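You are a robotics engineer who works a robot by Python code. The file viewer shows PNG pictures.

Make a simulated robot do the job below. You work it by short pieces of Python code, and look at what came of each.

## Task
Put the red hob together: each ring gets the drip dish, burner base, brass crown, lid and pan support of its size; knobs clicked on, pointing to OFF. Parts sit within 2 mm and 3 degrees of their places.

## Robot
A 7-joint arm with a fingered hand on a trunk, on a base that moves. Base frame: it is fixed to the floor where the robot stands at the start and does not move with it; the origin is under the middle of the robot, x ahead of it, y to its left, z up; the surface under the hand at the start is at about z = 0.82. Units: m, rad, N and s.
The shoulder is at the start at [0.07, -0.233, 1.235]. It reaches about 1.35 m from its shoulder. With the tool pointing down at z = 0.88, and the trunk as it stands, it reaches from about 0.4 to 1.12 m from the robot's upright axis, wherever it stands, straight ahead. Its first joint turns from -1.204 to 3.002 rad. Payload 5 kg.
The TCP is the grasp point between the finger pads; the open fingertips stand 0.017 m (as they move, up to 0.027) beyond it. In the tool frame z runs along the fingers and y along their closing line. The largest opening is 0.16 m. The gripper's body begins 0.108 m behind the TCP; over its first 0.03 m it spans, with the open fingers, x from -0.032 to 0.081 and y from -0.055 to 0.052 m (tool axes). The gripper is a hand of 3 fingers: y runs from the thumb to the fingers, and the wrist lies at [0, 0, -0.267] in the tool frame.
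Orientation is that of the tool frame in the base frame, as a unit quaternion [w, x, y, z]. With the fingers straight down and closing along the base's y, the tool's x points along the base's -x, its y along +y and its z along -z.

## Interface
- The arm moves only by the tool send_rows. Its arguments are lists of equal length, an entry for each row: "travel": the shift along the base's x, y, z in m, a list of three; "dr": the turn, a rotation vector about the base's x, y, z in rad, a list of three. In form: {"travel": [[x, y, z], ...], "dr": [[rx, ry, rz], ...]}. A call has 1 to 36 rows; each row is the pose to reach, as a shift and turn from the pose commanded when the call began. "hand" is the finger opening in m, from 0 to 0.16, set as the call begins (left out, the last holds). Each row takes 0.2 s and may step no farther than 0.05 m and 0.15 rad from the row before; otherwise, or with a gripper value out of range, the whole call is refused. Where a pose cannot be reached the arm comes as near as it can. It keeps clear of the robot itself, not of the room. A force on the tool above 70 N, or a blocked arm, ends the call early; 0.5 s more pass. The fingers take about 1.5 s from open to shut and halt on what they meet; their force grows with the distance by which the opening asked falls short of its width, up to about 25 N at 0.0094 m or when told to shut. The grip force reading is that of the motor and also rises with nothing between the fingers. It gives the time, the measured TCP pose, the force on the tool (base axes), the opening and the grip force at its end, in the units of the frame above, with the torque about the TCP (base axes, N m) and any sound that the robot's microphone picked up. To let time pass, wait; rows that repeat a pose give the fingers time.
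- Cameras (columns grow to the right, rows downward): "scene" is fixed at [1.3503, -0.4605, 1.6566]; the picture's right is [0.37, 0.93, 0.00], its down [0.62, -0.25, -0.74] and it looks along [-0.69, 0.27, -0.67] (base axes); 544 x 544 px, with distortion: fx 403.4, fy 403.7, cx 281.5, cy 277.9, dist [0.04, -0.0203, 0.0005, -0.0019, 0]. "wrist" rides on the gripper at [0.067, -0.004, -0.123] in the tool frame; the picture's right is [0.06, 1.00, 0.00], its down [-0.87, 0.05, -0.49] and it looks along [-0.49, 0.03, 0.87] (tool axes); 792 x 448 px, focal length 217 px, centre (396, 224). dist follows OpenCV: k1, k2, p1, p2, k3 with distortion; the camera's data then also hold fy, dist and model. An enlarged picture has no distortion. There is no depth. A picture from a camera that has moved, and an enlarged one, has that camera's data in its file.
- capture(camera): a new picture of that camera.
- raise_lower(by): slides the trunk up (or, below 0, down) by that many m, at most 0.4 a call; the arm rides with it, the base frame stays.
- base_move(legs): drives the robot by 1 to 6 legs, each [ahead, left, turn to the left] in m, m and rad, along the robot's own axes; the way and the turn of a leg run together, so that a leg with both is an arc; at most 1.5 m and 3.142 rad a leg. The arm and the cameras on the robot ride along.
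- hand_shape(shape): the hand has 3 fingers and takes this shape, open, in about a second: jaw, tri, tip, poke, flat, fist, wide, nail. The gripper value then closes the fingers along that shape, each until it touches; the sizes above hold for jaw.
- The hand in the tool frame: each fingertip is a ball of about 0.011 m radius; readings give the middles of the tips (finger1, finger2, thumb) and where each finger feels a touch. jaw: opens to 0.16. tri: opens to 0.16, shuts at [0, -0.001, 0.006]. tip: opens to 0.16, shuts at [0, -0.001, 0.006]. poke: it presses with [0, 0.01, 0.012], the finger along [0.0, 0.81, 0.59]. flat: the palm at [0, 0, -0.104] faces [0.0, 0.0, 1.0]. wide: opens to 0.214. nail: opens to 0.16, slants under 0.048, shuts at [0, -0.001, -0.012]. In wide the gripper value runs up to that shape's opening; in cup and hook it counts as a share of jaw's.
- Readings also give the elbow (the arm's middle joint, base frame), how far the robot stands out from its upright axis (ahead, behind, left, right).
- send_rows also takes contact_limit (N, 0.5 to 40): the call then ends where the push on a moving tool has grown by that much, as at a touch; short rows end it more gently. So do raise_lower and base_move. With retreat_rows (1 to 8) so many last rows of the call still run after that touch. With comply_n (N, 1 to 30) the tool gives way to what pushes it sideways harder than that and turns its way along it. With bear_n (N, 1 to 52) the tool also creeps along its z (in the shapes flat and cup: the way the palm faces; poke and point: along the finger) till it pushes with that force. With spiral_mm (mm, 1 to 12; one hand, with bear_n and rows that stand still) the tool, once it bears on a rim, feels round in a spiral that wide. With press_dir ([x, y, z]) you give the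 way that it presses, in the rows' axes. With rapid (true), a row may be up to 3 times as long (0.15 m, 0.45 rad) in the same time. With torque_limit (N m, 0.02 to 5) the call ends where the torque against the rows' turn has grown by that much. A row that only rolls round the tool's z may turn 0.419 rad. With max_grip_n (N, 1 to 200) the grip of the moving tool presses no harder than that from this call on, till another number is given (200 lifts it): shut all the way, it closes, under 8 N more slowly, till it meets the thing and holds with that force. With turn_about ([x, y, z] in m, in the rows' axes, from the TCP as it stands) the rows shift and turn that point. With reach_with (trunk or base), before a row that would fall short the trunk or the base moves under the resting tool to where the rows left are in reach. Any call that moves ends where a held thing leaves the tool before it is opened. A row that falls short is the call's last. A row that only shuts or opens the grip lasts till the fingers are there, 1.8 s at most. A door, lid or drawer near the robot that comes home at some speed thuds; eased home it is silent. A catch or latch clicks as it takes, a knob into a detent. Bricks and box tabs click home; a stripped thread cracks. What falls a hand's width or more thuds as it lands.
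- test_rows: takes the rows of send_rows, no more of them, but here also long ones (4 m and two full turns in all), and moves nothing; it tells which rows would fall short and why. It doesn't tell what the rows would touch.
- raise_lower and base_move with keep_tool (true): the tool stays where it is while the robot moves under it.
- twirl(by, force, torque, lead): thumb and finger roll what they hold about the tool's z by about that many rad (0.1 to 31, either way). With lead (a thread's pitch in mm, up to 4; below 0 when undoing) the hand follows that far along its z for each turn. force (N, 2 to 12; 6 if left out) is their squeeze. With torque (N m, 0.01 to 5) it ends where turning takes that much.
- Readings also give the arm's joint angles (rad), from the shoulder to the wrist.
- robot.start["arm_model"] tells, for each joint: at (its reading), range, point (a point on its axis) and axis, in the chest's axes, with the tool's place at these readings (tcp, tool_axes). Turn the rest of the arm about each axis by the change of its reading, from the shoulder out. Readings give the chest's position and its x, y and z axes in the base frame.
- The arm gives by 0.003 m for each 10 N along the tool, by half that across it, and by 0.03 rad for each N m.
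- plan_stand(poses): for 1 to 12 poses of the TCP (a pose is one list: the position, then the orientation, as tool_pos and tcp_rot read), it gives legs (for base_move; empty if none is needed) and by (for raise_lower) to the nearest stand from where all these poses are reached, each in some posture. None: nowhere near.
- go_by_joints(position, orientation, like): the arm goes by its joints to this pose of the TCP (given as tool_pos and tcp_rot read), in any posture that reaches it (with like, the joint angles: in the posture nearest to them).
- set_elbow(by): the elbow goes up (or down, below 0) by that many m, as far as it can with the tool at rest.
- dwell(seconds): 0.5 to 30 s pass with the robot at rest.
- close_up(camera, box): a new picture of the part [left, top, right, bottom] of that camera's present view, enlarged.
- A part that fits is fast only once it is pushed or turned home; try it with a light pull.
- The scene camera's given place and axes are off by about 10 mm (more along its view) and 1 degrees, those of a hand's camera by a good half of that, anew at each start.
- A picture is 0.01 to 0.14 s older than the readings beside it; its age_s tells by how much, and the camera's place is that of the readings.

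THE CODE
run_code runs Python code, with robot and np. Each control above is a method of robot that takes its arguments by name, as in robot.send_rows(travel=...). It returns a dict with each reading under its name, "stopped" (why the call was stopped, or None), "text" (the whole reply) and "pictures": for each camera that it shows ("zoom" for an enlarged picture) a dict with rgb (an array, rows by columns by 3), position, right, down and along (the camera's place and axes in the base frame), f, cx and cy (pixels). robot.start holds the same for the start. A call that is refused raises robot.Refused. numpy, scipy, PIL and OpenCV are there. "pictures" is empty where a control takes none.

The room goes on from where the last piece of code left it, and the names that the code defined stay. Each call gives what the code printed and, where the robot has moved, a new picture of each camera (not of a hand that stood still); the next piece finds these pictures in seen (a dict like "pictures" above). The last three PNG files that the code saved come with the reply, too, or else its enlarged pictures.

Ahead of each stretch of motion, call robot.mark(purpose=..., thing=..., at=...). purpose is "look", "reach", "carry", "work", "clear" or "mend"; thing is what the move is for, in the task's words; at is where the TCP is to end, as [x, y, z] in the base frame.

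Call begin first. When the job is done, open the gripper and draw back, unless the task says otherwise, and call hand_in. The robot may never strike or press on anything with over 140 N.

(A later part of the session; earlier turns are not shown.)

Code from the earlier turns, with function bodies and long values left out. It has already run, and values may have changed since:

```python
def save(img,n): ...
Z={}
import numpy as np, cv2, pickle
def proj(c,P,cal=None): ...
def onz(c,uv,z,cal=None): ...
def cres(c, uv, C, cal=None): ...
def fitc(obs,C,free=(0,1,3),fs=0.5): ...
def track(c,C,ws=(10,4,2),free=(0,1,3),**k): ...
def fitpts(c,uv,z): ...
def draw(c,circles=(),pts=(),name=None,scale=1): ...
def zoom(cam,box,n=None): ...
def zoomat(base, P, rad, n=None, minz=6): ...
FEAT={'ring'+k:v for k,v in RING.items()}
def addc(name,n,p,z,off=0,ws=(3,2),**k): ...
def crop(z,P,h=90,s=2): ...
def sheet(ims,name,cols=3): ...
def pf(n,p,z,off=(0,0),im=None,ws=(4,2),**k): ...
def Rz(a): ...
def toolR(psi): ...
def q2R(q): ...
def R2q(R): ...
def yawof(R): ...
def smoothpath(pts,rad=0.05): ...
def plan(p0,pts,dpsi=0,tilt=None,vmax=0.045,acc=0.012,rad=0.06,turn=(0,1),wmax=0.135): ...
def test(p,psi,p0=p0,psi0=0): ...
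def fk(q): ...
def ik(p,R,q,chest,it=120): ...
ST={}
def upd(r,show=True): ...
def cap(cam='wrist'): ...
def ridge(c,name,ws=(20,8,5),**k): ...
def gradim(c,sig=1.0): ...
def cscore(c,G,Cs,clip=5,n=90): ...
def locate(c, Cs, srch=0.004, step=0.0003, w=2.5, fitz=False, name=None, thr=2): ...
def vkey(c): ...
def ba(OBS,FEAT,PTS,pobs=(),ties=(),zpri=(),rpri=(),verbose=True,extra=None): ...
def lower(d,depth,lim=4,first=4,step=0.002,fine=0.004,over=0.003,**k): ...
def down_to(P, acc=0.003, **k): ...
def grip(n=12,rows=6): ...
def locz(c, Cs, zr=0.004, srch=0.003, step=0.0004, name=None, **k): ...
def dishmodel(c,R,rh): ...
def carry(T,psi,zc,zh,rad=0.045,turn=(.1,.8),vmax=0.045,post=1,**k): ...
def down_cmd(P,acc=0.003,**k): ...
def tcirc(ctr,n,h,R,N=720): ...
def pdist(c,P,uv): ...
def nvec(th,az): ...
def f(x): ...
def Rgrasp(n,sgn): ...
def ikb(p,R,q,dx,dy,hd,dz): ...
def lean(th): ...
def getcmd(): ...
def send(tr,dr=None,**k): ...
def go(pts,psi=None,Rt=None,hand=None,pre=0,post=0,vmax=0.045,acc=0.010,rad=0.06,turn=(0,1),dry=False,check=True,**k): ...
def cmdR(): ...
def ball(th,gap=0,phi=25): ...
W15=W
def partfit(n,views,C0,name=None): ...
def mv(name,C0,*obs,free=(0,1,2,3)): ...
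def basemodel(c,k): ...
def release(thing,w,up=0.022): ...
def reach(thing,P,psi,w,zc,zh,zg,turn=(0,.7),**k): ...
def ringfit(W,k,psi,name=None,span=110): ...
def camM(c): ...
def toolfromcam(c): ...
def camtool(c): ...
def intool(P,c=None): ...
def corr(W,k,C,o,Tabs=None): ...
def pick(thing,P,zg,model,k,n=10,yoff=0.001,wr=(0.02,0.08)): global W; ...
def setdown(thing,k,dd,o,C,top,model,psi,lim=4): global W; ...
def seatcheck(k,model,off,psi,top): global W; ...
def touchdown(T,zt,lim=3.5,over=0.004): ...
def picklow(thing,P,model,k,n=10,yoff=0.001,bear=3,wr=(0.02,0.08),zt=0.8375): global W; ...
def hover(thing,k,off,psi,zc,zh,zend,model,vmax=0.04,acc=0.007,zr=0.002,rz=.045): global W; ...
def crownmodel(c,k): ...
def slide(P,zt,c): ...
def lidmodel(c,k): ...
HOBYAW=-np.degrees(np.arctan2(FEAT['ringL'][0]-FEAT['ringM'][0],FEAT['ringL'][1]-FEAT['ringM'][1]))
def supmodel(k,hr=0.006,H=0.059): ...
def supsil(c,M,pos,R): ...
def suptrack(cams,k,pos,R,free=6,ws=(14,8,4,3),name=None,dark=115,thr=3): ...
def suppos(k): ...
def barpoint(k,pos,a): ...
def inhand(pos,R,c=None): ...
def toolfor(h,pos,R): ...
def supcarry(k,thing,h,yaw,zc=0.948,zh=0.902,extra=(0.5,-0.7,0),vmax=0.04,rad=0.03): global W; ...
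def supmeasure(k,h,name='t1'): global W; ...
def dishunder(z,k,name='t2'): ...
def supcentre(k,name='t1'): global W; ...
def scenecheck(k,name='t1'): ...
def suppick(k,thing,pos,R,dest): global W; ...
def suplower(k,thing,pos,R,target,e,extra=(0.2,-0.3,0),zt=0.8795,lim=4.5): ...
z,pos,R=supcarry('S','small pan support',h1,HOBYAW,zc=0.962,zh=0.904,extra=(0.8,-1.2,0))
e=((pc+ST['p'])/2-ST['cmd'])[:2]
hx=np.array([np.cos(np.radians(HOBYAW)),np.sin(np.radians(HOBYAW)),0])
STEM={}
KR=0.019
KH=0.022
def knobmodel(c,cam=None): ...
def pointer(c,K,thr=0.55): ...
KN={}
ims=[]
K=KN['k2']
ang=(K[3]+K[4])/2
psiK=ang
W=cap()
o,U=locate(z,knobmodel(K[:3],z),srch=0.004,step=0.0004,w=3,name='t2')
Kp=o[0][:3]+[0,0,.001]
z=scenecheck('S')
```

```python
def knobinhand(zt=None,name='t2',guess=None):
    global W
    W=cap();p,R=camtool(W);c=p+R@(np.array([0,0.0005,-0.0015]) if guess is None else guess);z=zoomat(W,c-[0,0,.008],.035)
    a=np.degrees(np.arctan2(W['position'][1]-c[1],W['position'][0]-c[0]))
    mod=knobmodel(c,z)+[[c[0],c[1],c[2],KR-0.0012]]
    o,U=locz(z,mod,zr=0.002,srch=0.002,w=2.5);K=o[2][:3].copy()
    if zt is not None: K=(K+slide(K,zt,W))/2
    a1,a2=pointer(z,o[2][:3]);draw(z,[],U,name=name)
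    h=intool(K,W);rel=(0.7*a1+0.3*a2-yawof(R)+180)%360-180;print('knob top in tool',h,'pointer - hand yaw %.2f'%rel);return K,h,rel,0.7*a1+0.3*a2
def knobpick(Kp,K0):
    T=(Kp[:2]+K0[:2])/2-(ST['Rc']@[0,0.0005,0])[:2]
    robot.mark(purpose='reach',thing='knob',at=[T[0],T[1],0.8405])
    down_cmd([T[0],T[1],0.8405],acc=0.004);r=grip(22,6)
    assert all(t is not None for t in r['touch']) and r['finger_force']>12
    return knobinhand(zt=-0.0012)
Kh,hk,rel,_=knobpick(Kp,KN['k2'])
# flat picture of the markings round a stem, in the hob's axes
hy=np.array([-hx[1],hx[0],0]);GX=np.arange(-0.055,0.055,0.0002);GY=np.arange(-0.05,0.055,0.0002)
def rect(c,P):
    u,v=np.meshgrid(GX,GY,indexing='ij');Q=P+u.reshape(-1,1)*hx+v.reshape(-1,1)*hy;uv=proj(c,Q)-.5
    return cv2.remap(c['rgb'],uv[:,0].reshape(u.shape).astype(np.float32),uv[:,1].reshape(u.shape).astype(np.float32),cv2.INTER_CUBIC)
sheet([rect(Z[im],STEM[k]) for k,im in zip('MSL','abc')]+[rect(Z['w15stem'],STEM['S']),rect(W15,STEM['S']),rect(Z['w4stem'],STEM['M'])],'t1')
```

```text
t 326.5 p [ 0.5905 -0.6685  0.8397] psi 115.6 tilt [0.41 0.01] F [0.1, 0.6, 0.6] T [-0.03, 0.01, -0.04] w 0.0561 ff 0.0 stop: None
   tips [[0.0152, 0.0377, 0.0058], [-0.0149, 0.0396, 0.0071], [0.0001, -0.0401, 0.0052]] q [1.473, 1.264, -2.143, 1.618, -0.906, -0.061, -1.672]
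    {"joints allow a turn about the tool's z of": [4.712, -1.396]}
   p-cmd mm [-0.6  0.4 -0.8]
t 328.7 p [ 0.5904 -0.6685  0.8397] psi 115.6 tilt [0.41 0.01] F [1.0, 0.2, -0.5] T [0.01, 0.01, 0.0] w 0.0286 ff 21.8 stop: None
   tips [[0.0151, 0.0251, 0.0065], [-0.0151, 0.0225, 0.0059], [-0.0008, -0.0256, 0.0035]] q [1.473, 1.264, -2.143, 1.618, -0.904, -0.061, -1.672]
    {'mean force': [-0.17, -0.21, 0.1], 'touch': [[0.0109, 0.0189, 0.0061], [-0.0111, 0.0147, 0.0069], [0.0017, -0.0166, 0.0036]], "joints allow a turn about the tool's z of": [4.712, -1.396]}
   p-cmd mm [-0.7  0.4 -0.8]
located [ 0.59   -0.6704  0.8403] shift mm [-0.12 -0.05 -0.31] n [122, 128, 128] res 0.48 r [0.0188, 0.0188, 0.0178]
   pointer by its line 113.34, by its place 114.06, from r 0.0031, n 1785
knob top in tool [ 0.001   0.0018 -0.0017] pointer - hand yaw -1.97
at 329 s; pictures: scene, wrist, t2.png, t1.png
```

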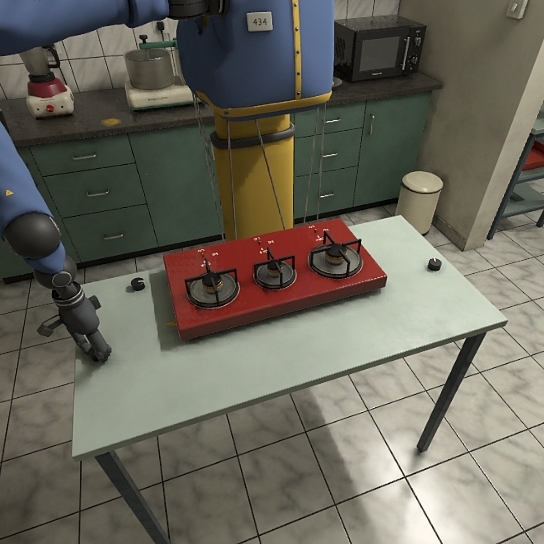

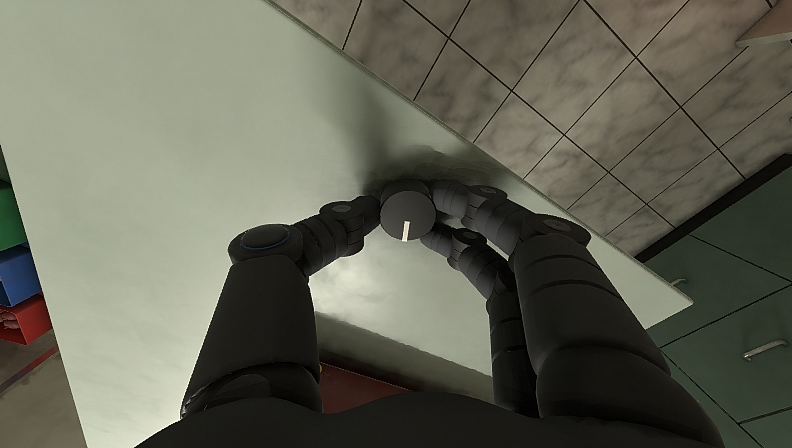

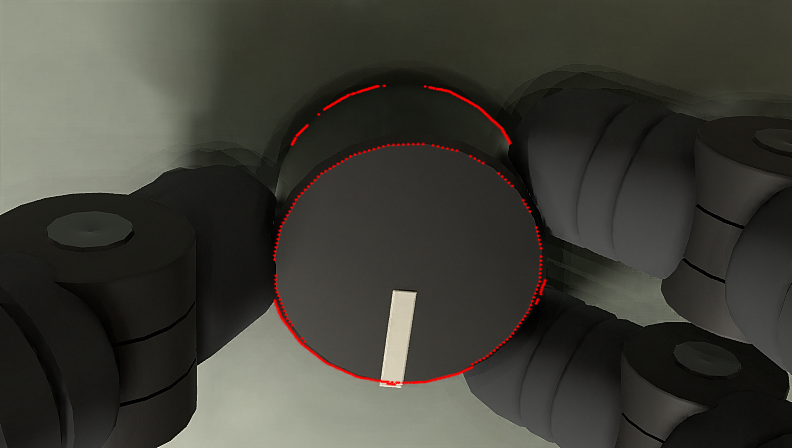

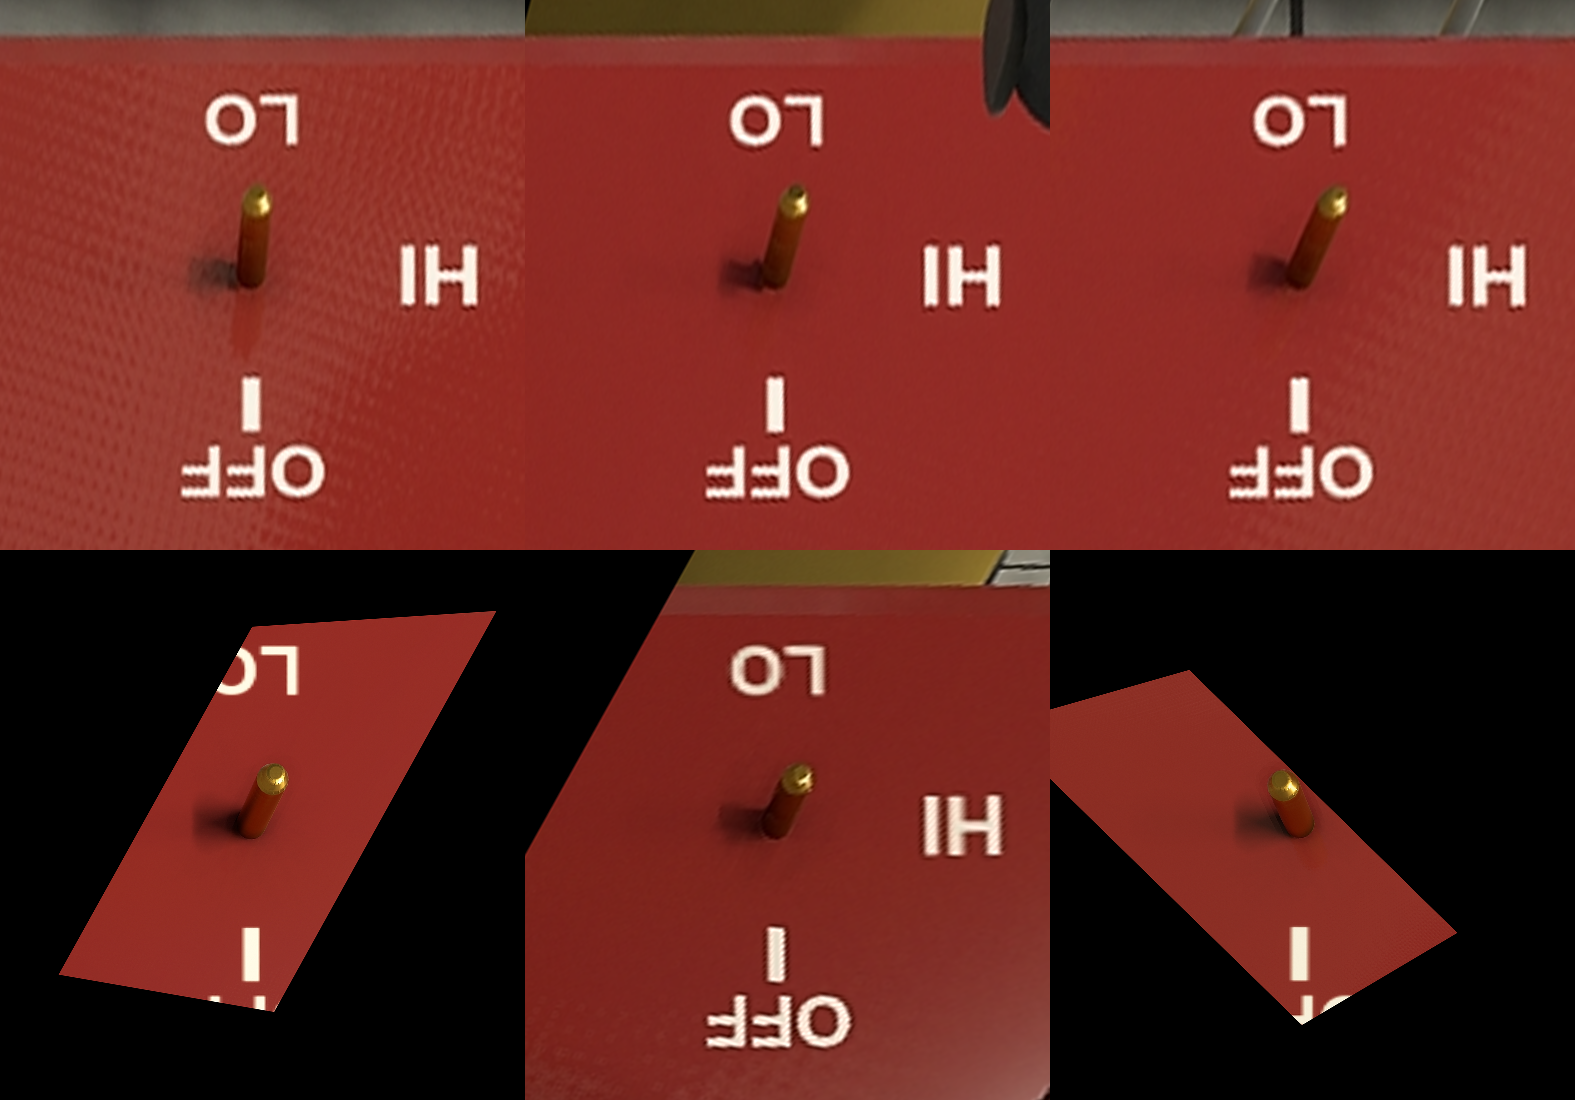

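```python
S=cap('scene');W=cap()
save(S['rgb'],'s.png');save(W['rgb'],'w.png')
z=zoomat(S,STEM['S']+[0,0,0.005],0.25);save(z['rgb'],'z.png')
print(GX[[0,-1]],GY[[0,-1]],len(GX),len(GY))
```

```text
[-0.055   0.0548] [-0.05    0.0548] 550 525
at 329 s; pictures: s.png, w.png, z.png
```

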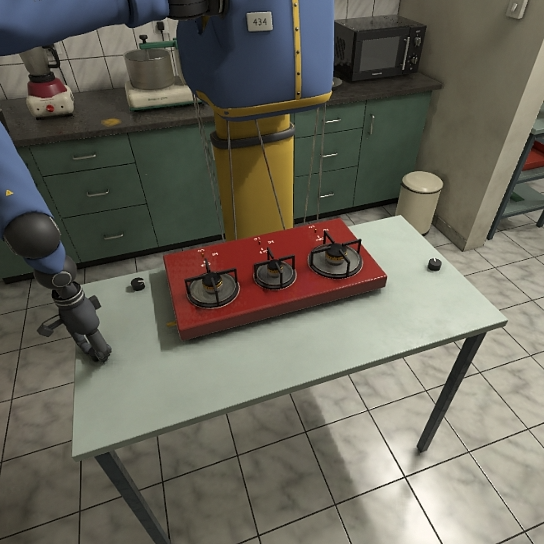

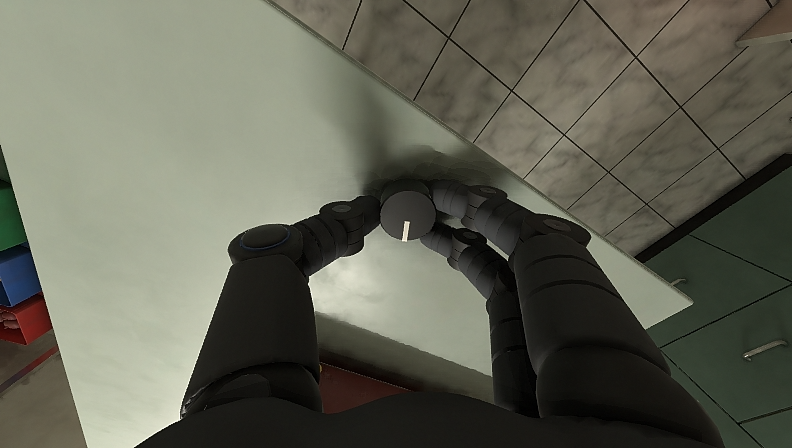

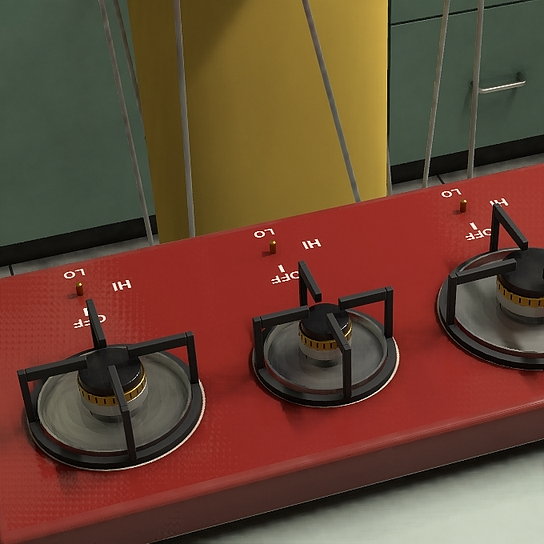

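```python
TM=rect(Z['b'],STEM['S'])
def gray(a): return a.astype(np.float32)[:,:,1]
def stemfind(k,W,name='t1'):
    # match the printed LO / HI / OFF marks to find the hidden stem
    zc=zoomat(W,STEM[k],0.06);I=rect(zc,STEM[k]);out={}
    for n,(r0,r1,c0,c1) in dict(LO=(80,160,190,315),HI=(230,320,385,490)).items():
        t=gray(TM)[r0:r1,c0:c1];m=25;a=gray(I)[max(r0-m,0):r1+m,max(c0-m,0):c1+m]
        cc=cv2.matchTemplate(a,t,cv2.TM_CCOEFF_NORMED);i,j=np.unravel_index(cc.argmax(),cc.shape)
        d=(i+max(r0-m,0)-r0)*0.0002*hx+(j+max(c0-m,0)-c0)*0.0002*hy;out[n]=(d,cc.max());print('  ',n,'shift mm',np.round(d[:2]*1e3,2),'score %.2f'%cc.max())
    sheet([I,TM],name,2);return out
def knobcarry(k,hk,rel,zc=0.95,zh=0.924,**kw):
    psi=HOBYAW-rel;T=STEM[k]-toolR(psi)@np.array([hk[0],hk[1],0])
    robot.mark(purpose='carry',thing='knob',at=[T[0],T[1],0.901])
    return carry(T,psi,zc,zh,**kw)
print(toolR(0))
r=knobcarry('M',hk,rel,acc=0.008)
print(r['text'])
K,h2,rel2,ang=knobinhand(guess=hk);print(K,ang)
o=stemfind('M',W)
```

```text
[[-1.  0.  0.]
 [ 0.  1.  0.]
 [ 0.  0. -1.]]
t 333.8 p [ 0.3749 -0.3478  0.9227] psi 0.2 tilt [-0.    0.11] F [-0.5, -0.5, -0.5] T [0.04, 0.01, -0.01] w 0.0286 ff 22.1 stop: None
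   tips [[0.0151, 0.0251, 0.0065], [-0.0151, 0.0225, 0.0059], [0.0, -0.0253, 0.0043]] q [1.391, 1.162, -2.087, 2.417, -1.136, -0.548, 1.148]
    {'touch': [[0.0103, 0.0196, 0.006], [-0.0114, 0.0166, 0.0066], [0.0017, -0.0164, 0.004]], "joints allow a turn about the tool's z of": [1.745, -4.014]}
   p-cmd mm [-0.1 -1.2 -1.3]
t: 333.8
tool_pos: [0.3749, -0.3478, 0.9227]
tcp_rot: [-0.001, -0.002, 1.0, 0.0]
force: [-0.5, -0.5, -0.5]
torque: [0.04, 0.01, -0.01]
gripper_width: 0.0286
finger_force: 22.1
shape: jaw
fingertips: [[0.0151, 0.0251, 0.0065], [-0.0151, 0.0225, 0.0059], [0.0, -0.0253, 0.0043]]
touch: [[0.0103, 0.0196, 0.006], [-0.0114, 0.0166, 0.0066], [0.0017, -0.0164, 0.004]]
joint angles: [1.391, 1.162, -2.087, 2.417, -1.136, -0.548, 1.148]
elbow: [0.3182, -0.7362, 1.4462]
joints allow a turn about the tool's z of: [1.745, -4.014]
trunk travel left (down, up): [-0.903, 0.037]
robot x, y, heading: [0.003, 0.0028, 0.002]
stands out: [0.5, 0.28, 0.28, 0.831]
chest position: [0.0043, -0.0082, 1.5116]
chest axes: [[1.0, 0.0, -0.0029], [0.0, 1.0, 0.0053], [0.0029, -0.0053, 1.0]]
located [ 0.3731 -0.3453  0.9247] shift mm [ 0.13  0.19 -0.38] n [119, 174, 127] res 0.61 r [0.0188, 0.0188, 0.0178]
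   pointer by its line -2.72, by its place -1.63, from r 0.0030, n 1775
knob top in tool [ 0.0014  0.0019 -0.0023] pointer - hand yaw -2.56
[ 0.3731 -0.3453  0.9257] -2.3907193446794452
   LO shift mm [-0.38  0.41] score 0.97
   HI shift mm [3.98 4.86] score 0.32
at 334 s; pictures: scene, wrist, t2.png, t1.png
```

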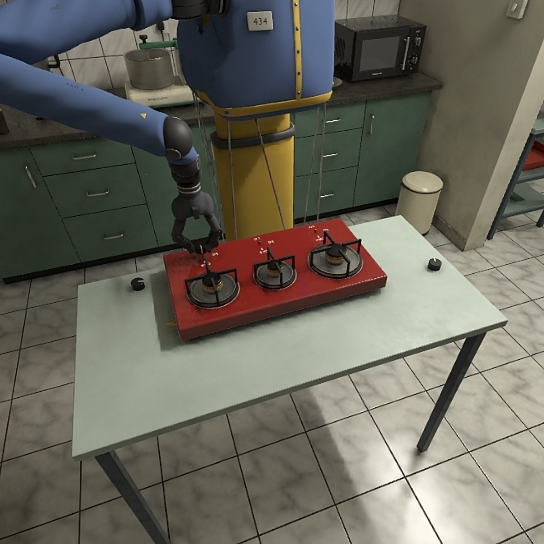

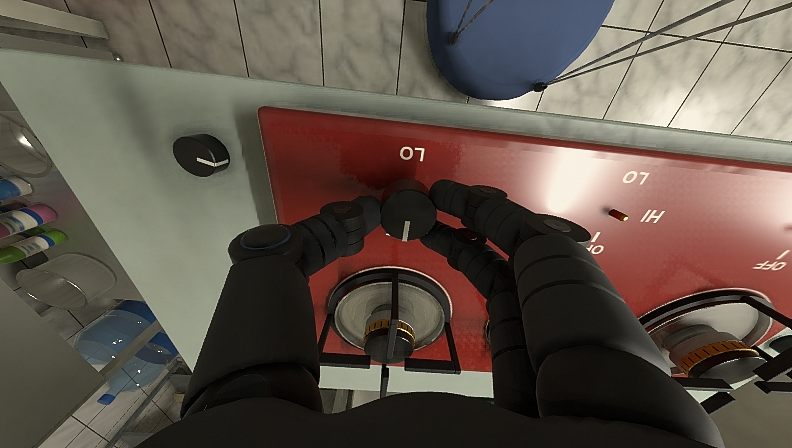

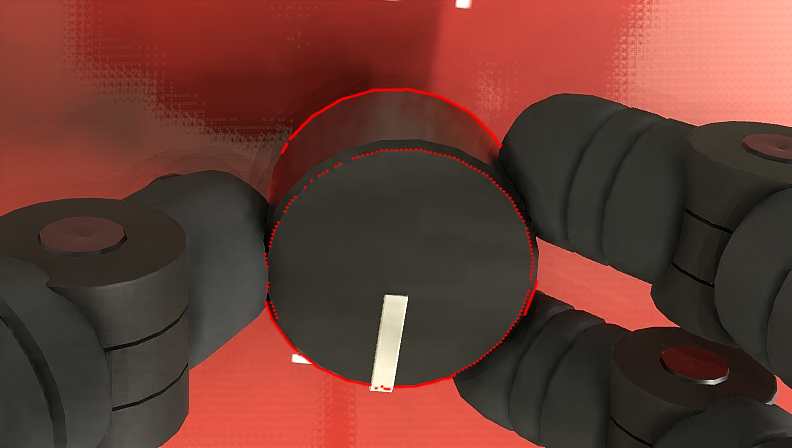

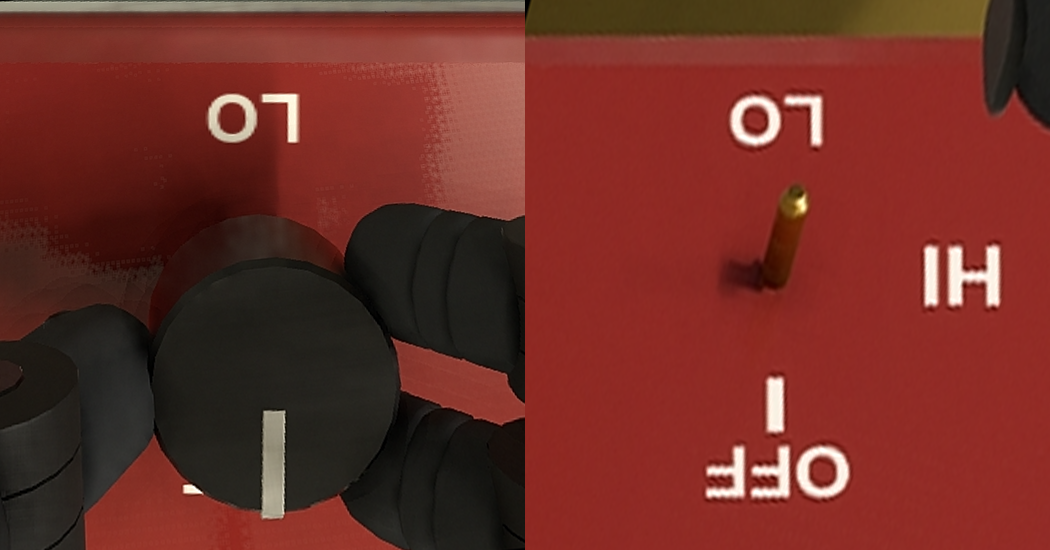

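```python
robot.mark(purpose='carry',thing='knob',at=[0.3752,-0.3461,0.901])
r=lower([0.0002,0.0005],0.022,lim=5,over=0.003)
print(r['text']);print(ST['cmd'])
```

```text
t 337.5 p [ 0.3747 -0.3455  0.9008] psi 0.2 tilt [0.11 0.11] F [-0.8, -0.9, 3.3] T [-0.03, 0.01, -0.02] w 0.0291 ff 22.3 stop: None
   tips [[0.0151, 0.0251, 0.0065], [-0.0151, 0.0225, 0.0059], [0.0003, -0.0262, 0.0043]] q [1.354, 1.147, -2.105, 2.377, -1.082, -0.576, 1.108]
    {'touch': [[0.0101, 0.0186, 0.0057], [-0.0107, 0.0151, 0.0061], [0.0018, -0.0163, 0.0044]], "joints allow a turn about the tool's z of": [1.92, -4.014]}
   p-cmd mm [-0.5  0.6  1.8]
t: 337.5
tool_pos: [0.3747, -0.3455, 0.9008]
tcp_rot: [-0.001, -0.002, 1.0, 0.001]
force: [-0.8, -0.9, 3.3]
torque: [-0.03, 0.01, -0.02]
gripper_width: 0.0291
finger_force: 22.3
shape: jaw
fingertips: [[0.0151, 0.0251, 0.0065], [-0.0151, 0.0225, 0.0059], [0.0003, -0.0262, 0.0043]]
touch: [[0.0101, 0.0186, 0.0057], [-0.0107, 0.0151, 0.0061], [0.0018, -0.0163, 0.0044]]
joint angles: [1.354, 1.147, -2.105, 2.377, -1.082, -0.576, 1.108]
elbow: [0.3247, -0.7354, 1.4365]
joints allow a turn about the tool's z of: [1.92, -4.014]
trunk travel left (down, up): [-0.903, 0.037]
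robot x, y, heading: [0.003, 0.0028, 0.002]
stands out: [0.502, 0.28, 0.28, 0.828]
chest position: [0.0035, -0.0082, 1.5126]
chest axes: [[1.0, 0.0001, -0.0026], [-0.0001, 1.0, 0.0052], [0.0026, -0.0052, 1.0]]
[ 0.3752 -0.3461  0.899 ]
at 337 s; pictures: scene, wrist
```

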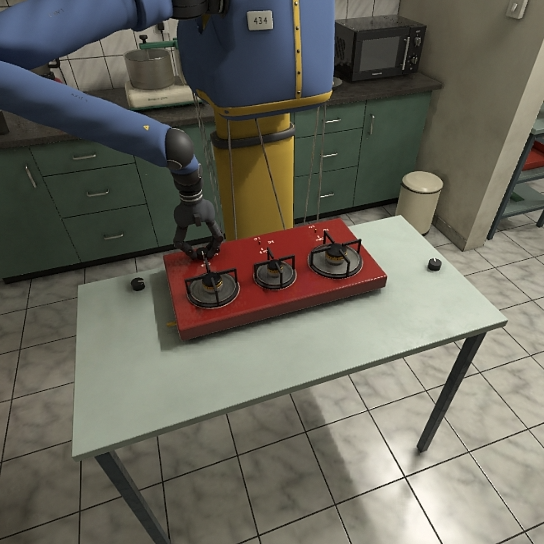

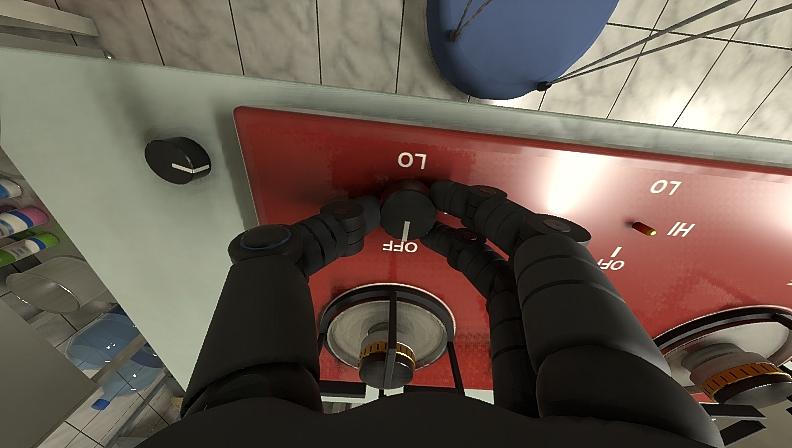

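```python
K,h2,rel2,ang=knobinhand(guess=h2);print(K,ang)
o=stemfind('M',W)
S=cap('scene');z=zoomat(S,STEM['M']+[0,0,0.01],0.05);save(z['rgb'],'z.png')
```

```text
located [ 0.3741 -0.3445  0.9017] shift mm [-0.09 -0.13  0.28] n [100, 155, 122] res 0.55 r [0.0188, 0.0188, 0.0178]
   pointer by its line -2.93, by its place -1.97, from r 0.0031, n 1751
knob top in tool [ 0.0015  0.0018 -0.0026] pointer - hand yaw -2.84
[ 0.3741 -0.3445  0.9027] -2.642117954338618
   LO shift mm [ 0.39 -0.21] score 0.97
   HI shift mm [-3.85 -1.26] score 0.28
at 337 s; pictures: t2.png, t1.png, z.png
```

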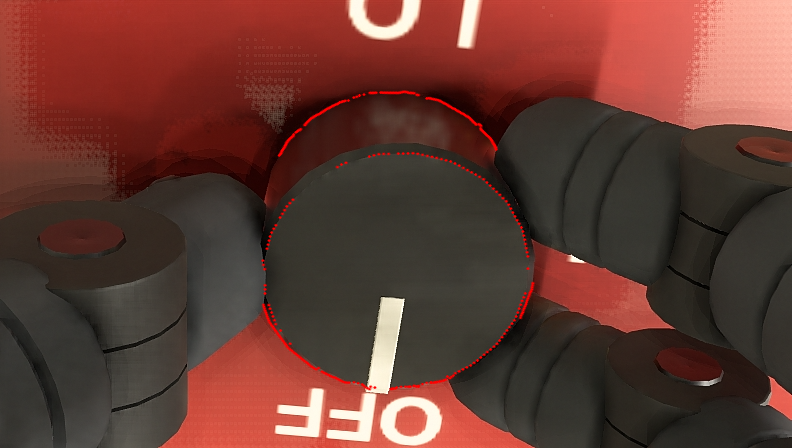

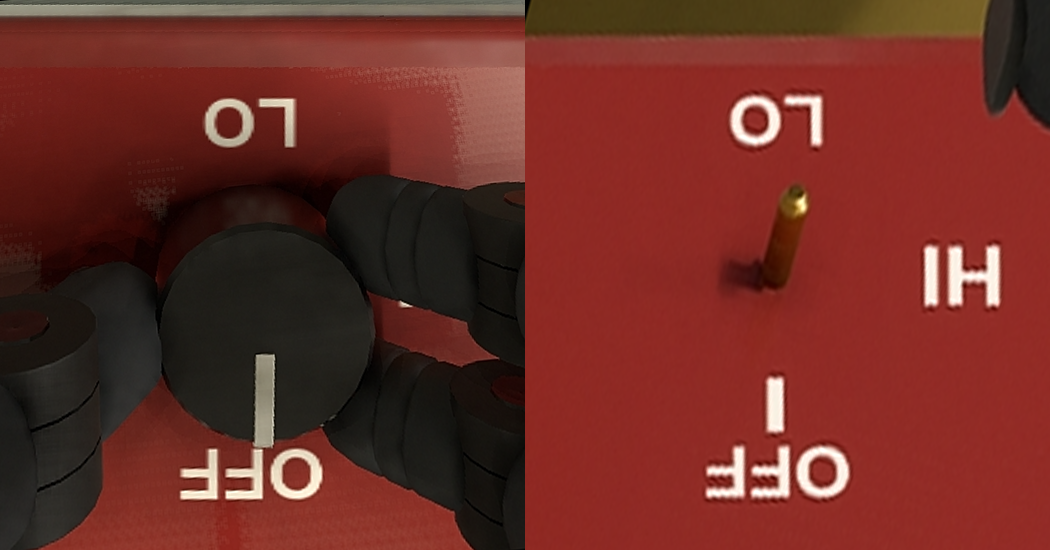

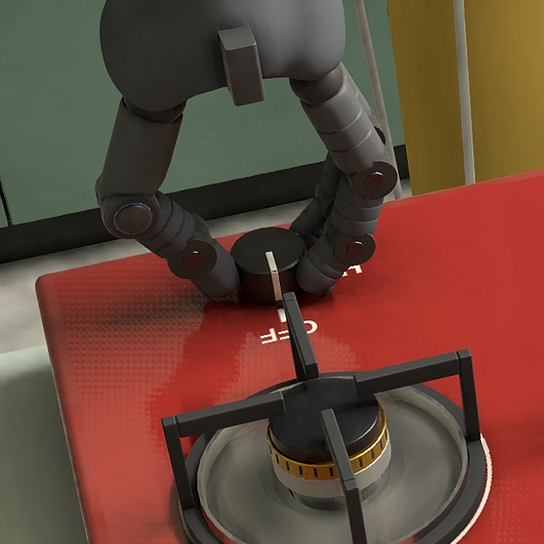

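```python
robot.mark(purpose='work',thing='knob',at=[0.3752,-0.3461,0.8995])
r=send([[0,0,0]]*6,bear_n=16)
print(r['text']);print(ST['cmd'])
K,h2,rel2,ang=knobinhand(guess=h2);print(K,ang)
```

```text
t 338.9 p [ 0.3745 -0.3455  0.8973] psi 0.3 tilt [0.11 0.  ] F [-2.1, -1.5, 13.4] T [-0.01, 0.0, 0.05] w 0.0295 ff 22.1 stop: None
   tips [[0.0152, 0.0244, 0.0046], [-0.0154, 0.021, 0.0061], [0.0003, -0.0262, 0.0043]] q [1.349, 1.147, -2.103, 2.372, -1.079, -0.578, 1.1]
    {'mean force': [-1.22, -1.53, 12.35], 'touch': [[0.0099, 0.0183, 0.0052], [-0.0109, 0.0152, 0.0056], [0.0006, -0.0168, 0.0043]], "joints allow a turn about the tool's z of": [1.92, -4.014], 'heard': 'snap'}
   cmd (read back) [ 0.3758 -0.3459  0.8931] planned [ 0.3752 -0.3461  0.899 ]
   p-cmd mm [-0.9  0.6  4.2]
['heard: snap']
t: 338.9
tool_pos: [0.3745, -0.3455, 0.8973]
tcp_rot: [0.0, -0.003, 1.0, 0.001]
force: [-2.1, -1.5, 13.4]
mean force: [-1.22, -1.53, 12.35]
torque: [-0.01, 0.0, 0.05]
gripper_width: 0.0295
finger_force: 22.1
shape: jaw
fingertips: [[0.0152, 0.0244, 0.0046], [-0.0154, 0.021, 0.0061], [0.0003, -0.0262, 0.0043]]
touch: [[0.0099, 0.0183, 0.0052], [-0.0109, 0.0152, 0.0056], [0.0006, -0.0168, 0.0043]]
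joint angles: [1.349, 1.147, -2.103, 2.372, -1.079, -0.578, 1.1]
elbow: [0.3225, -0.7307, 1.4353]
joints allow a turn about the tool's z of: [1.92, -4.014]
trunk travel left (down, up): [-0.903, 0.037]
robot x, y, heading: [0.003, 0.0028, 0.002]
stands out: [0.501, 0.28, 0.28, 0.827]
chest position: [0.0027, -0.0079, 1.512]
chest axes: [[1.0, 0.0, -0.002], [0.0, 1.0, 0.0048], [0.002, -0.0048, 1.0]]
heard: snap
[ 0.3754 -0.3461  0.8931]
located [ 0.3744 -0.3442  0.9017] shift mm [ 0.13 -0.15 -0.05] n [105, 159, 148] res 0.38 r [0.0188, 0.0188, 0.0178]
   pointer by its line -2.97, by its place -2.83, from r 0.0030, n 1767
knob top in tool [ 0.0015  0.0016 -0.0036] pointer - hand yaw -3.19
[ 0.3744 -0.3442  0.9027] -2.930989889073608
at 339 s; pictures: scene, wrist, t2.png
```

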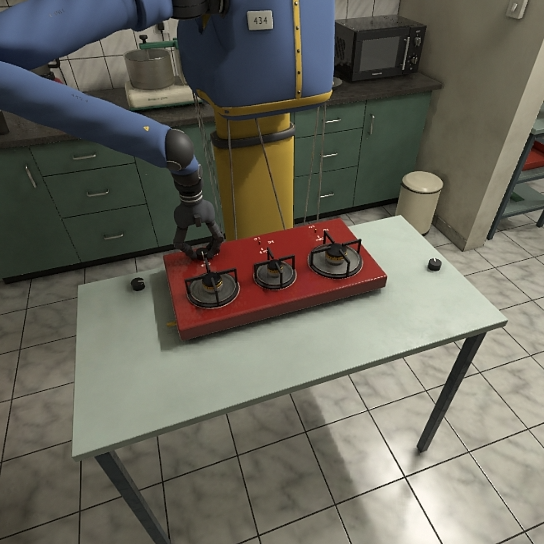

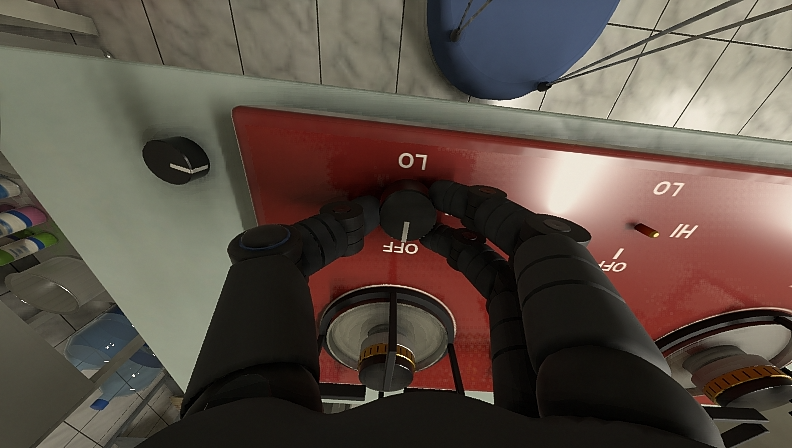

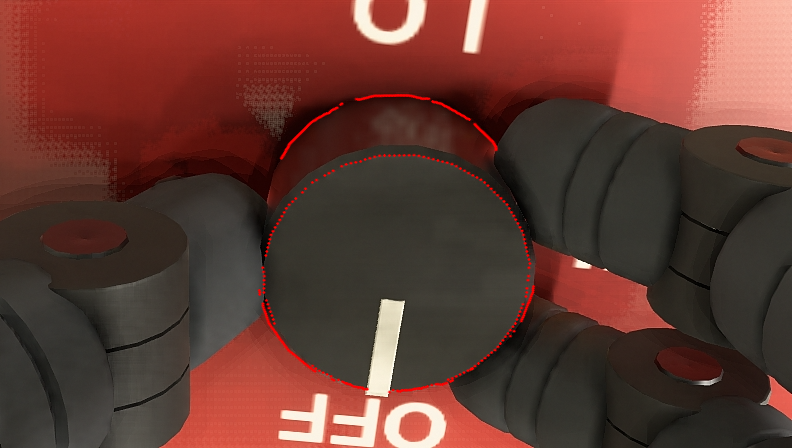

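```python
robot.mark(purpose='work',thing='knob',at=[0.3754,-0.3461,0.9015])
r=send([[0,0,z_] for z_ in (0.002,0.0045,0.007,0.0085,0.0085,0.0085,0.0085)])
K,h2,rel2,ang=knobinhand(guess=h2);print(K,ang);o=stemfind('M',W)
```

```text
t 340.4 p [ 0.3763 -0.3458  0.9002] psi 0.2 tilt [0.11 0.11] F [-2.8, -2.5, -8.3] T [-0.02, -0.05, 0.07] w 0.0288 ff 21.9 stop: None
   tips [[0.0152, 0.025, 0.0057], [-0.0154, 0.021, 0.0061], [0.0003, -0.0262, 0.0043]] q [1.349, 1.147, -2.1, 2.379, -1.086, -0.576, 1.108]
    {'mean force': [-2.27, -1.95, -7.87], 'touch': [[0.0107, 0.018, 0.006], [-0.0106, 0.0154, 0.006], [0.0018, -0.0176, 0.0041]], "joints allow a turn about the tool's z of": [1.92, -4.014]}
   p-cmd mm [ 0.9  0.3 -1.4]
located [ 0.3742 -0.3438  0.9012] shift mm [ 0.19 -0.09 -0.55] n [101, 172, 133] res 0.35 r [0.0188, 0.0188, 0.0178]
   pointer by its line -3.12, by its place -2.89, from r 0.0030, n 1726
knob top in tool [ 0.0015  0.0016 -0.002 ] pointer - hand yaw -3.18
[ 0.3742 -0.3438  0.9022] -3.0499119121016314
   LO shift mm [0.64 0.98] score 0.98
   HI shift mm [-3.61 -0.27] score 0.31
at 340 s; pictures: scene, wrist, t2.png, t1.png
```

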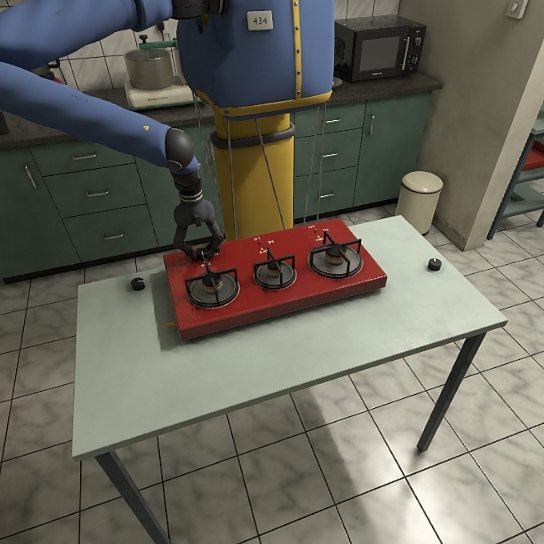

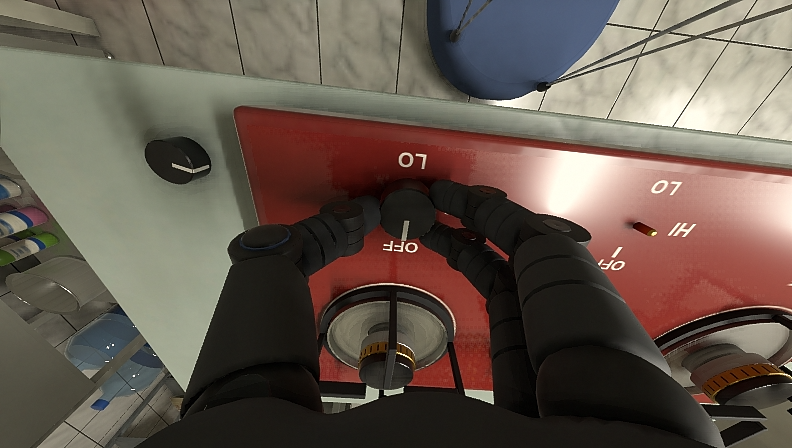

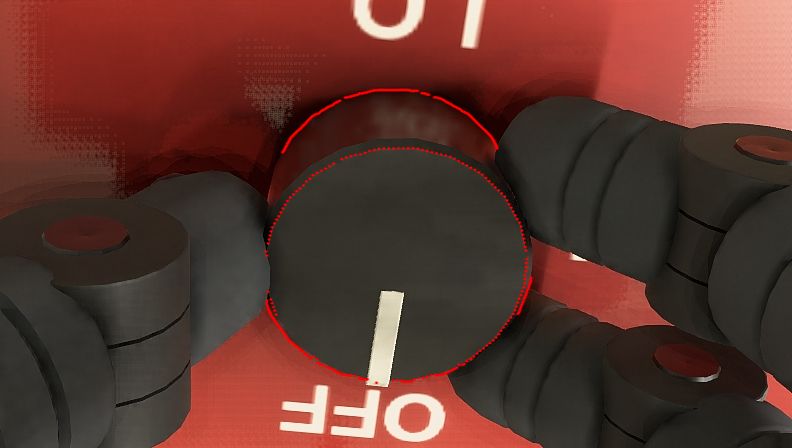

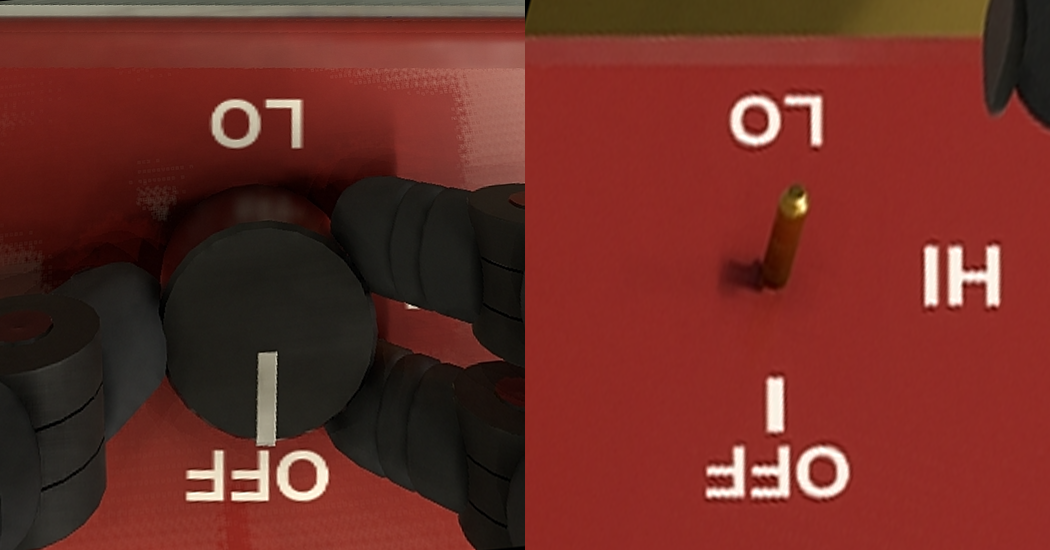

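```python
release('knob',0.056,up=0.022)
K0=KN['k1'];psi=0.7*K0[3]+0.3*K0[4]
r=reach('knob',K0[:3],psi,0.056,0.935,0.872,0.8405,turn=(0.15,.85),post=1)
W=cap();z=zoomat(W,K0[:3]-[0,0,.008],.035); o,U=locate(z,knobmodel(K0[:3],z),srch=0.004,step=0.0004,w=3); Kp=o[0][:3]+[0,0,.001];print(Kp,K0,pointer(z,Kp));draw(z,[],U,name='t2')
S=cap('scene');z=zoomat(S,STEM['M']+[0,0,0.01],0.05);save(z['rgb'],'z.png')
```

```text
t 343.6 p [ 0.3763 -0.3458  0.9233] psi 0.2 tilt [0.11 0.  ] F [-0.8, 0.2, -0.4] T [0.01, 0.0, -0.03] w 0.0563 ff 0.0 stop: None
   tips [[0.0147, 0.0384, 0.006], [-0.0147, 0.0384, 0.0062], [-0.0001, -0.0399, 0.0046]] q [1.382, 1.162, -2.08, 2.414, -1.134, -0.55, 1.145]
    {"joints allow a turn about the tool's z of": [1.745, -4.014]}
   p-cmd mm [ 0.9  0.3 -0.3]
t 346.8 p [ 0.3678 -0.5457  0.8723] psi 73.1 tilt [ 0.16 -0.02] F [0.0, 0.2, 0.2] T [-0.02, 0.0, -0.02] w 0.0563 ff 0.1 stop: None
   tips [[0.0147, 0.0384, 0.006], [-0.0147, 0.0384, 0.0062], [-0.0001, -0.0399, 0.0046]] q [1.283, 1.532, -2.032, 2.169, -0.922, -0.407, -0.775]
    {"joints allow a turn about the tool's z of": [3.665, -2.094]}
   p-cmd mm [-0.3  0.5  0.3]
located [ 0.3681 -0.5462  0.841 ] shift mm [0. 0. 0.] n [106, 100] res 1.20 r [0.0187, 0.0186]
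   pointer by its line 72.99, by its place 72.00, from r 0.0031, n 1657
[ 0.3681 -0.5462  0.842 ] [ 0.3681 -0.5462  0.842  72.9937 73.3098] (np.float64(72.99309982449662), np.float64(72.00257305739))
at 347 s; pictures: scene, wrist, t2.png, z.png
```

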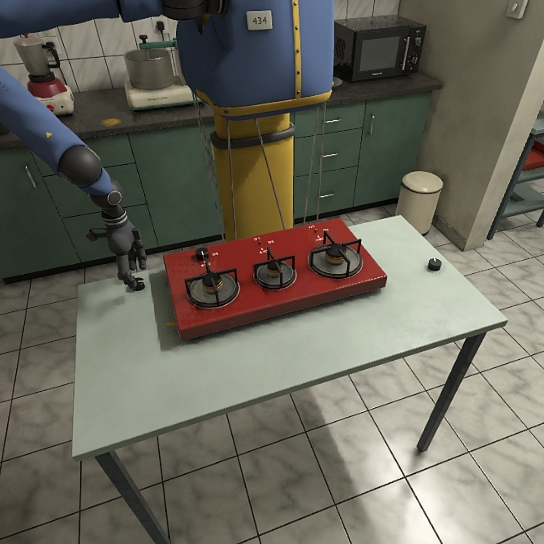

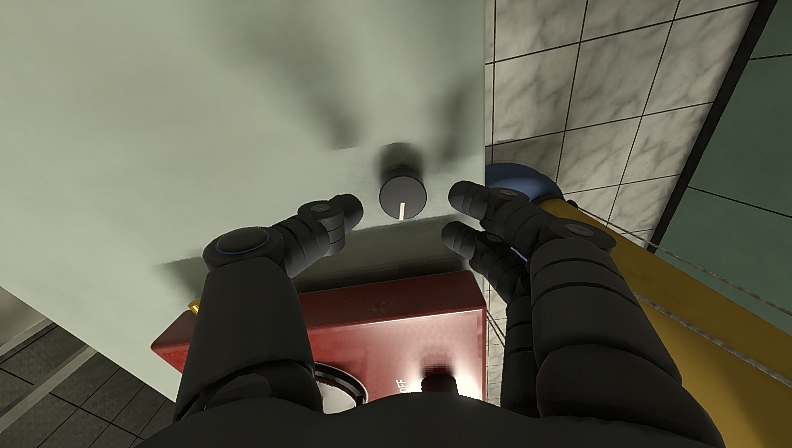

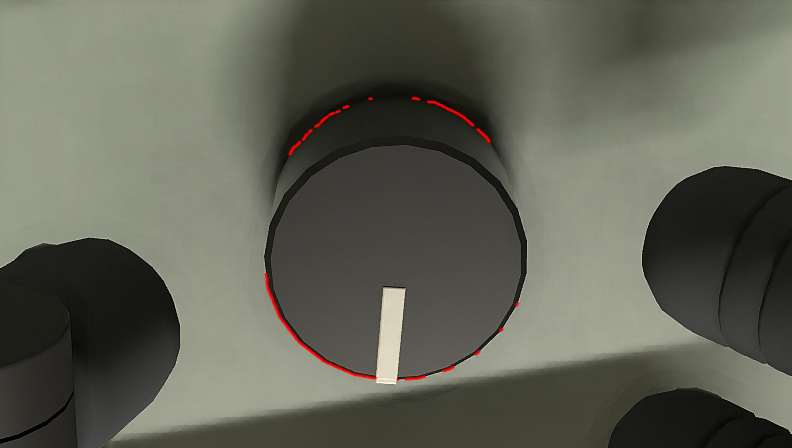

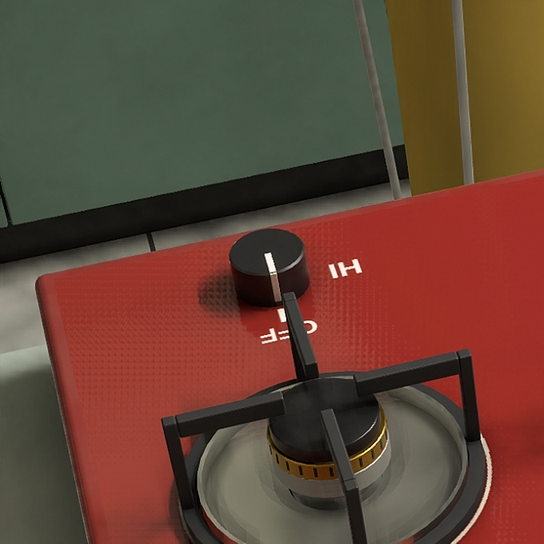

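```python
K,hk,rel,ang=knobpick(Kp,K0);print(K,ang)
```

```text
t 348.1 p [ 0.3692 -0.547   0.8404] psi 73.1 tilt [ 0.32 -0.05] F [-0.5, 0.7, 0.4] T [-0.01, 0.01, 0.0] w 0.0563 ff 0.1 stop: None
   tips [[0.0147, 0.0384, 0.006], [-0.0147, 0.0384, 0.0062], [-0.0001, -0.0399, 0.0046]] q [1.283, 1.487, -2.108, 2.117, -0.833, -0.415, -0.801]
    {"joints allow a turn about the tool's z of": [3.665, -2.094]}
   p-cmd mm [ 0.6 -0.6 -0.1]
t 350.9 p [ 0.3691 -0.5469  0.8406] psi 73.1 tilt [ 0.32 -0.05] F [0.4, 0.1, 1.6] T [0.03, -0.02, 0.0] w 0.0292 ff 16.2 stop: None
   tips [[0.0153, 0.0248, 0.0056], [-0.0149, 0.0246, 0.0058], [-0.0008, -0.0255, 0.0037]] q [1.283, 1.487, -2.108, 2.117, -0.833, -0.415, -0.801]
    {'mean force': [0.06, -0.11, 0.09], 'touch': [[0.0085, 0.0202, 0.0056], [-0.0094, 0.0193, 0.0056], [0.0001, -0.0159, 0.0053]], "joints allow a turn about the tool's z of": [3.665, -2.094]}
   p-cmd mm [ 0.5 -0.5  0.1]
located [ 0.3679 -0.5453  0.8409] shift mm [-0.35  0.04  0.23] n [91, 120, 115] res 0.61 r [0.0188, 0.0188, 0.0179]
   pointer by its line 72.83, by its place 73.82, from r 0.0032, n 1726
knob top in tool [-0.0005  0.003  -0.001 ] pointer - hand yaw -0.02
[ 0.3678 -0.5454  0.8421] 73.12597353885913
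at 351 s; pictures: scene, wrist, t2.png
```

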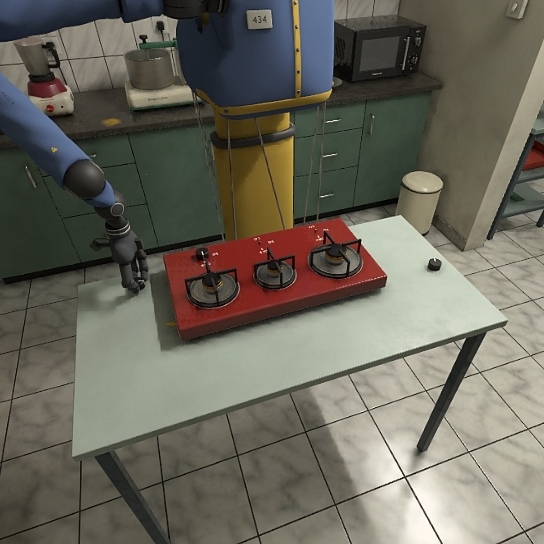

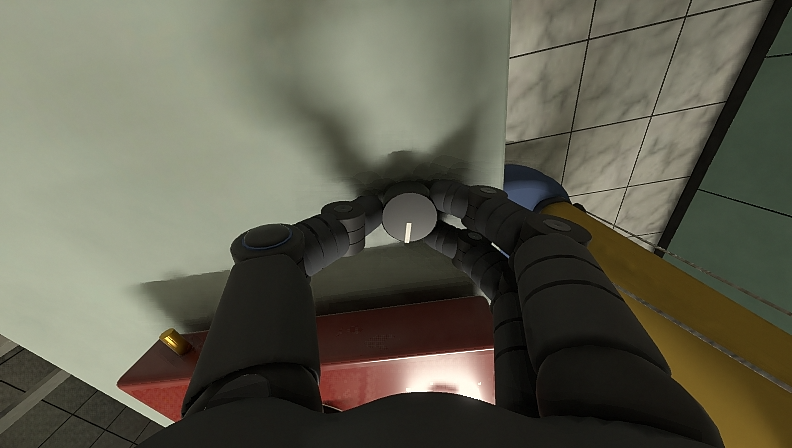

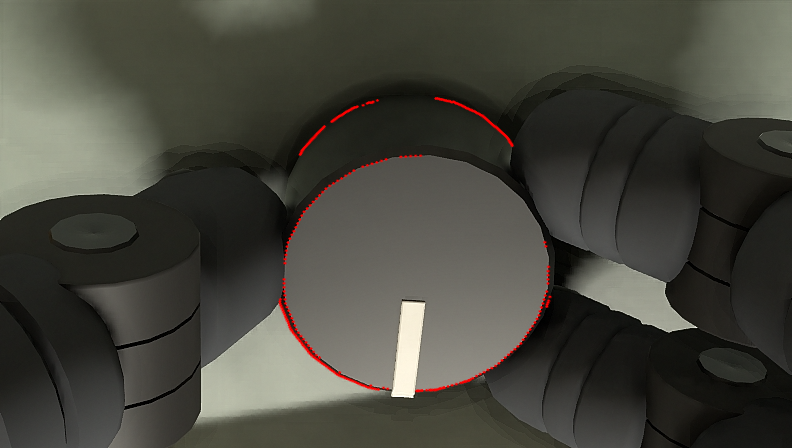

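```python
r=knobcarry('S',hk,rel-0.3,zc=0.947,acc=0.008)
K,h2,rel2,ang=knobinhand(guess=hk);print(K,ang)
o=stemfind('S',W);pc,_=camtool(W)
seen_=STEM['S']+o['LO'][0]-K;print('stem-knob',seen_[:2]*1e3,'p-cmd',(pc-ST['cmd'])*1e3,'corr',(seen_+0.7*(pc-ST['cmd']))[:2]*1e3)
```

```text
t 355.2 p [ 0.3802 -0.1659  0.924 ] psi -1.7 tilt [ 0.23 -0.12] F [-0.5, 0.1, -0.9] T [0.02, 0.02, 0.02] w 0.0289 ff 21.8 stop: None
   tips [[0.0153, 0.0248, 0.0056], [-0.0149, 0.0246, 0.0058], [-0.0008, -0.0255, 0.0037]] q [1.384, 0.646, -2.087, 2.426, -1.246, -0.572, 1.754]
    {'touch': [[0.0102, 0.0189, 0.0056], [-0.0103, 0.019, 0.0059], [0.0008, -0.0154, 0.0041]], "joints allow a turn about the tool's z of": [1.222, -4.712]}
   p-cmd mm [0.1 1.6 0. ]
located [ 0.3819 -0.1638  0.9258] shift mm [-0.07  0.07  0.31] n [124, 164, 112] res 0.48 r [0.0188, 0.0188, 0.0178]
   pointer by its line -2.16, by its place -1.26, from r 0.0031, n 1740
knob top in tool [-0.0005  0.0031 -0.0013] pointer - hand yaw -0.15
[ 0.3819 -0.1638  0.9268] -1.8868337742576322
   LO shift mm [ 1.57 -0.86] score 0.97
   HI shift mm [ 0.41 -5.02] score 0.26
stem-knob [ 0.3889 -1.548 ] p-cmd [1.2558 0.6246 1.4794] corr [ 1.2679 -1.1107]
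at 355 s; pictures: scene, wrist, t2.png, t1.png
```

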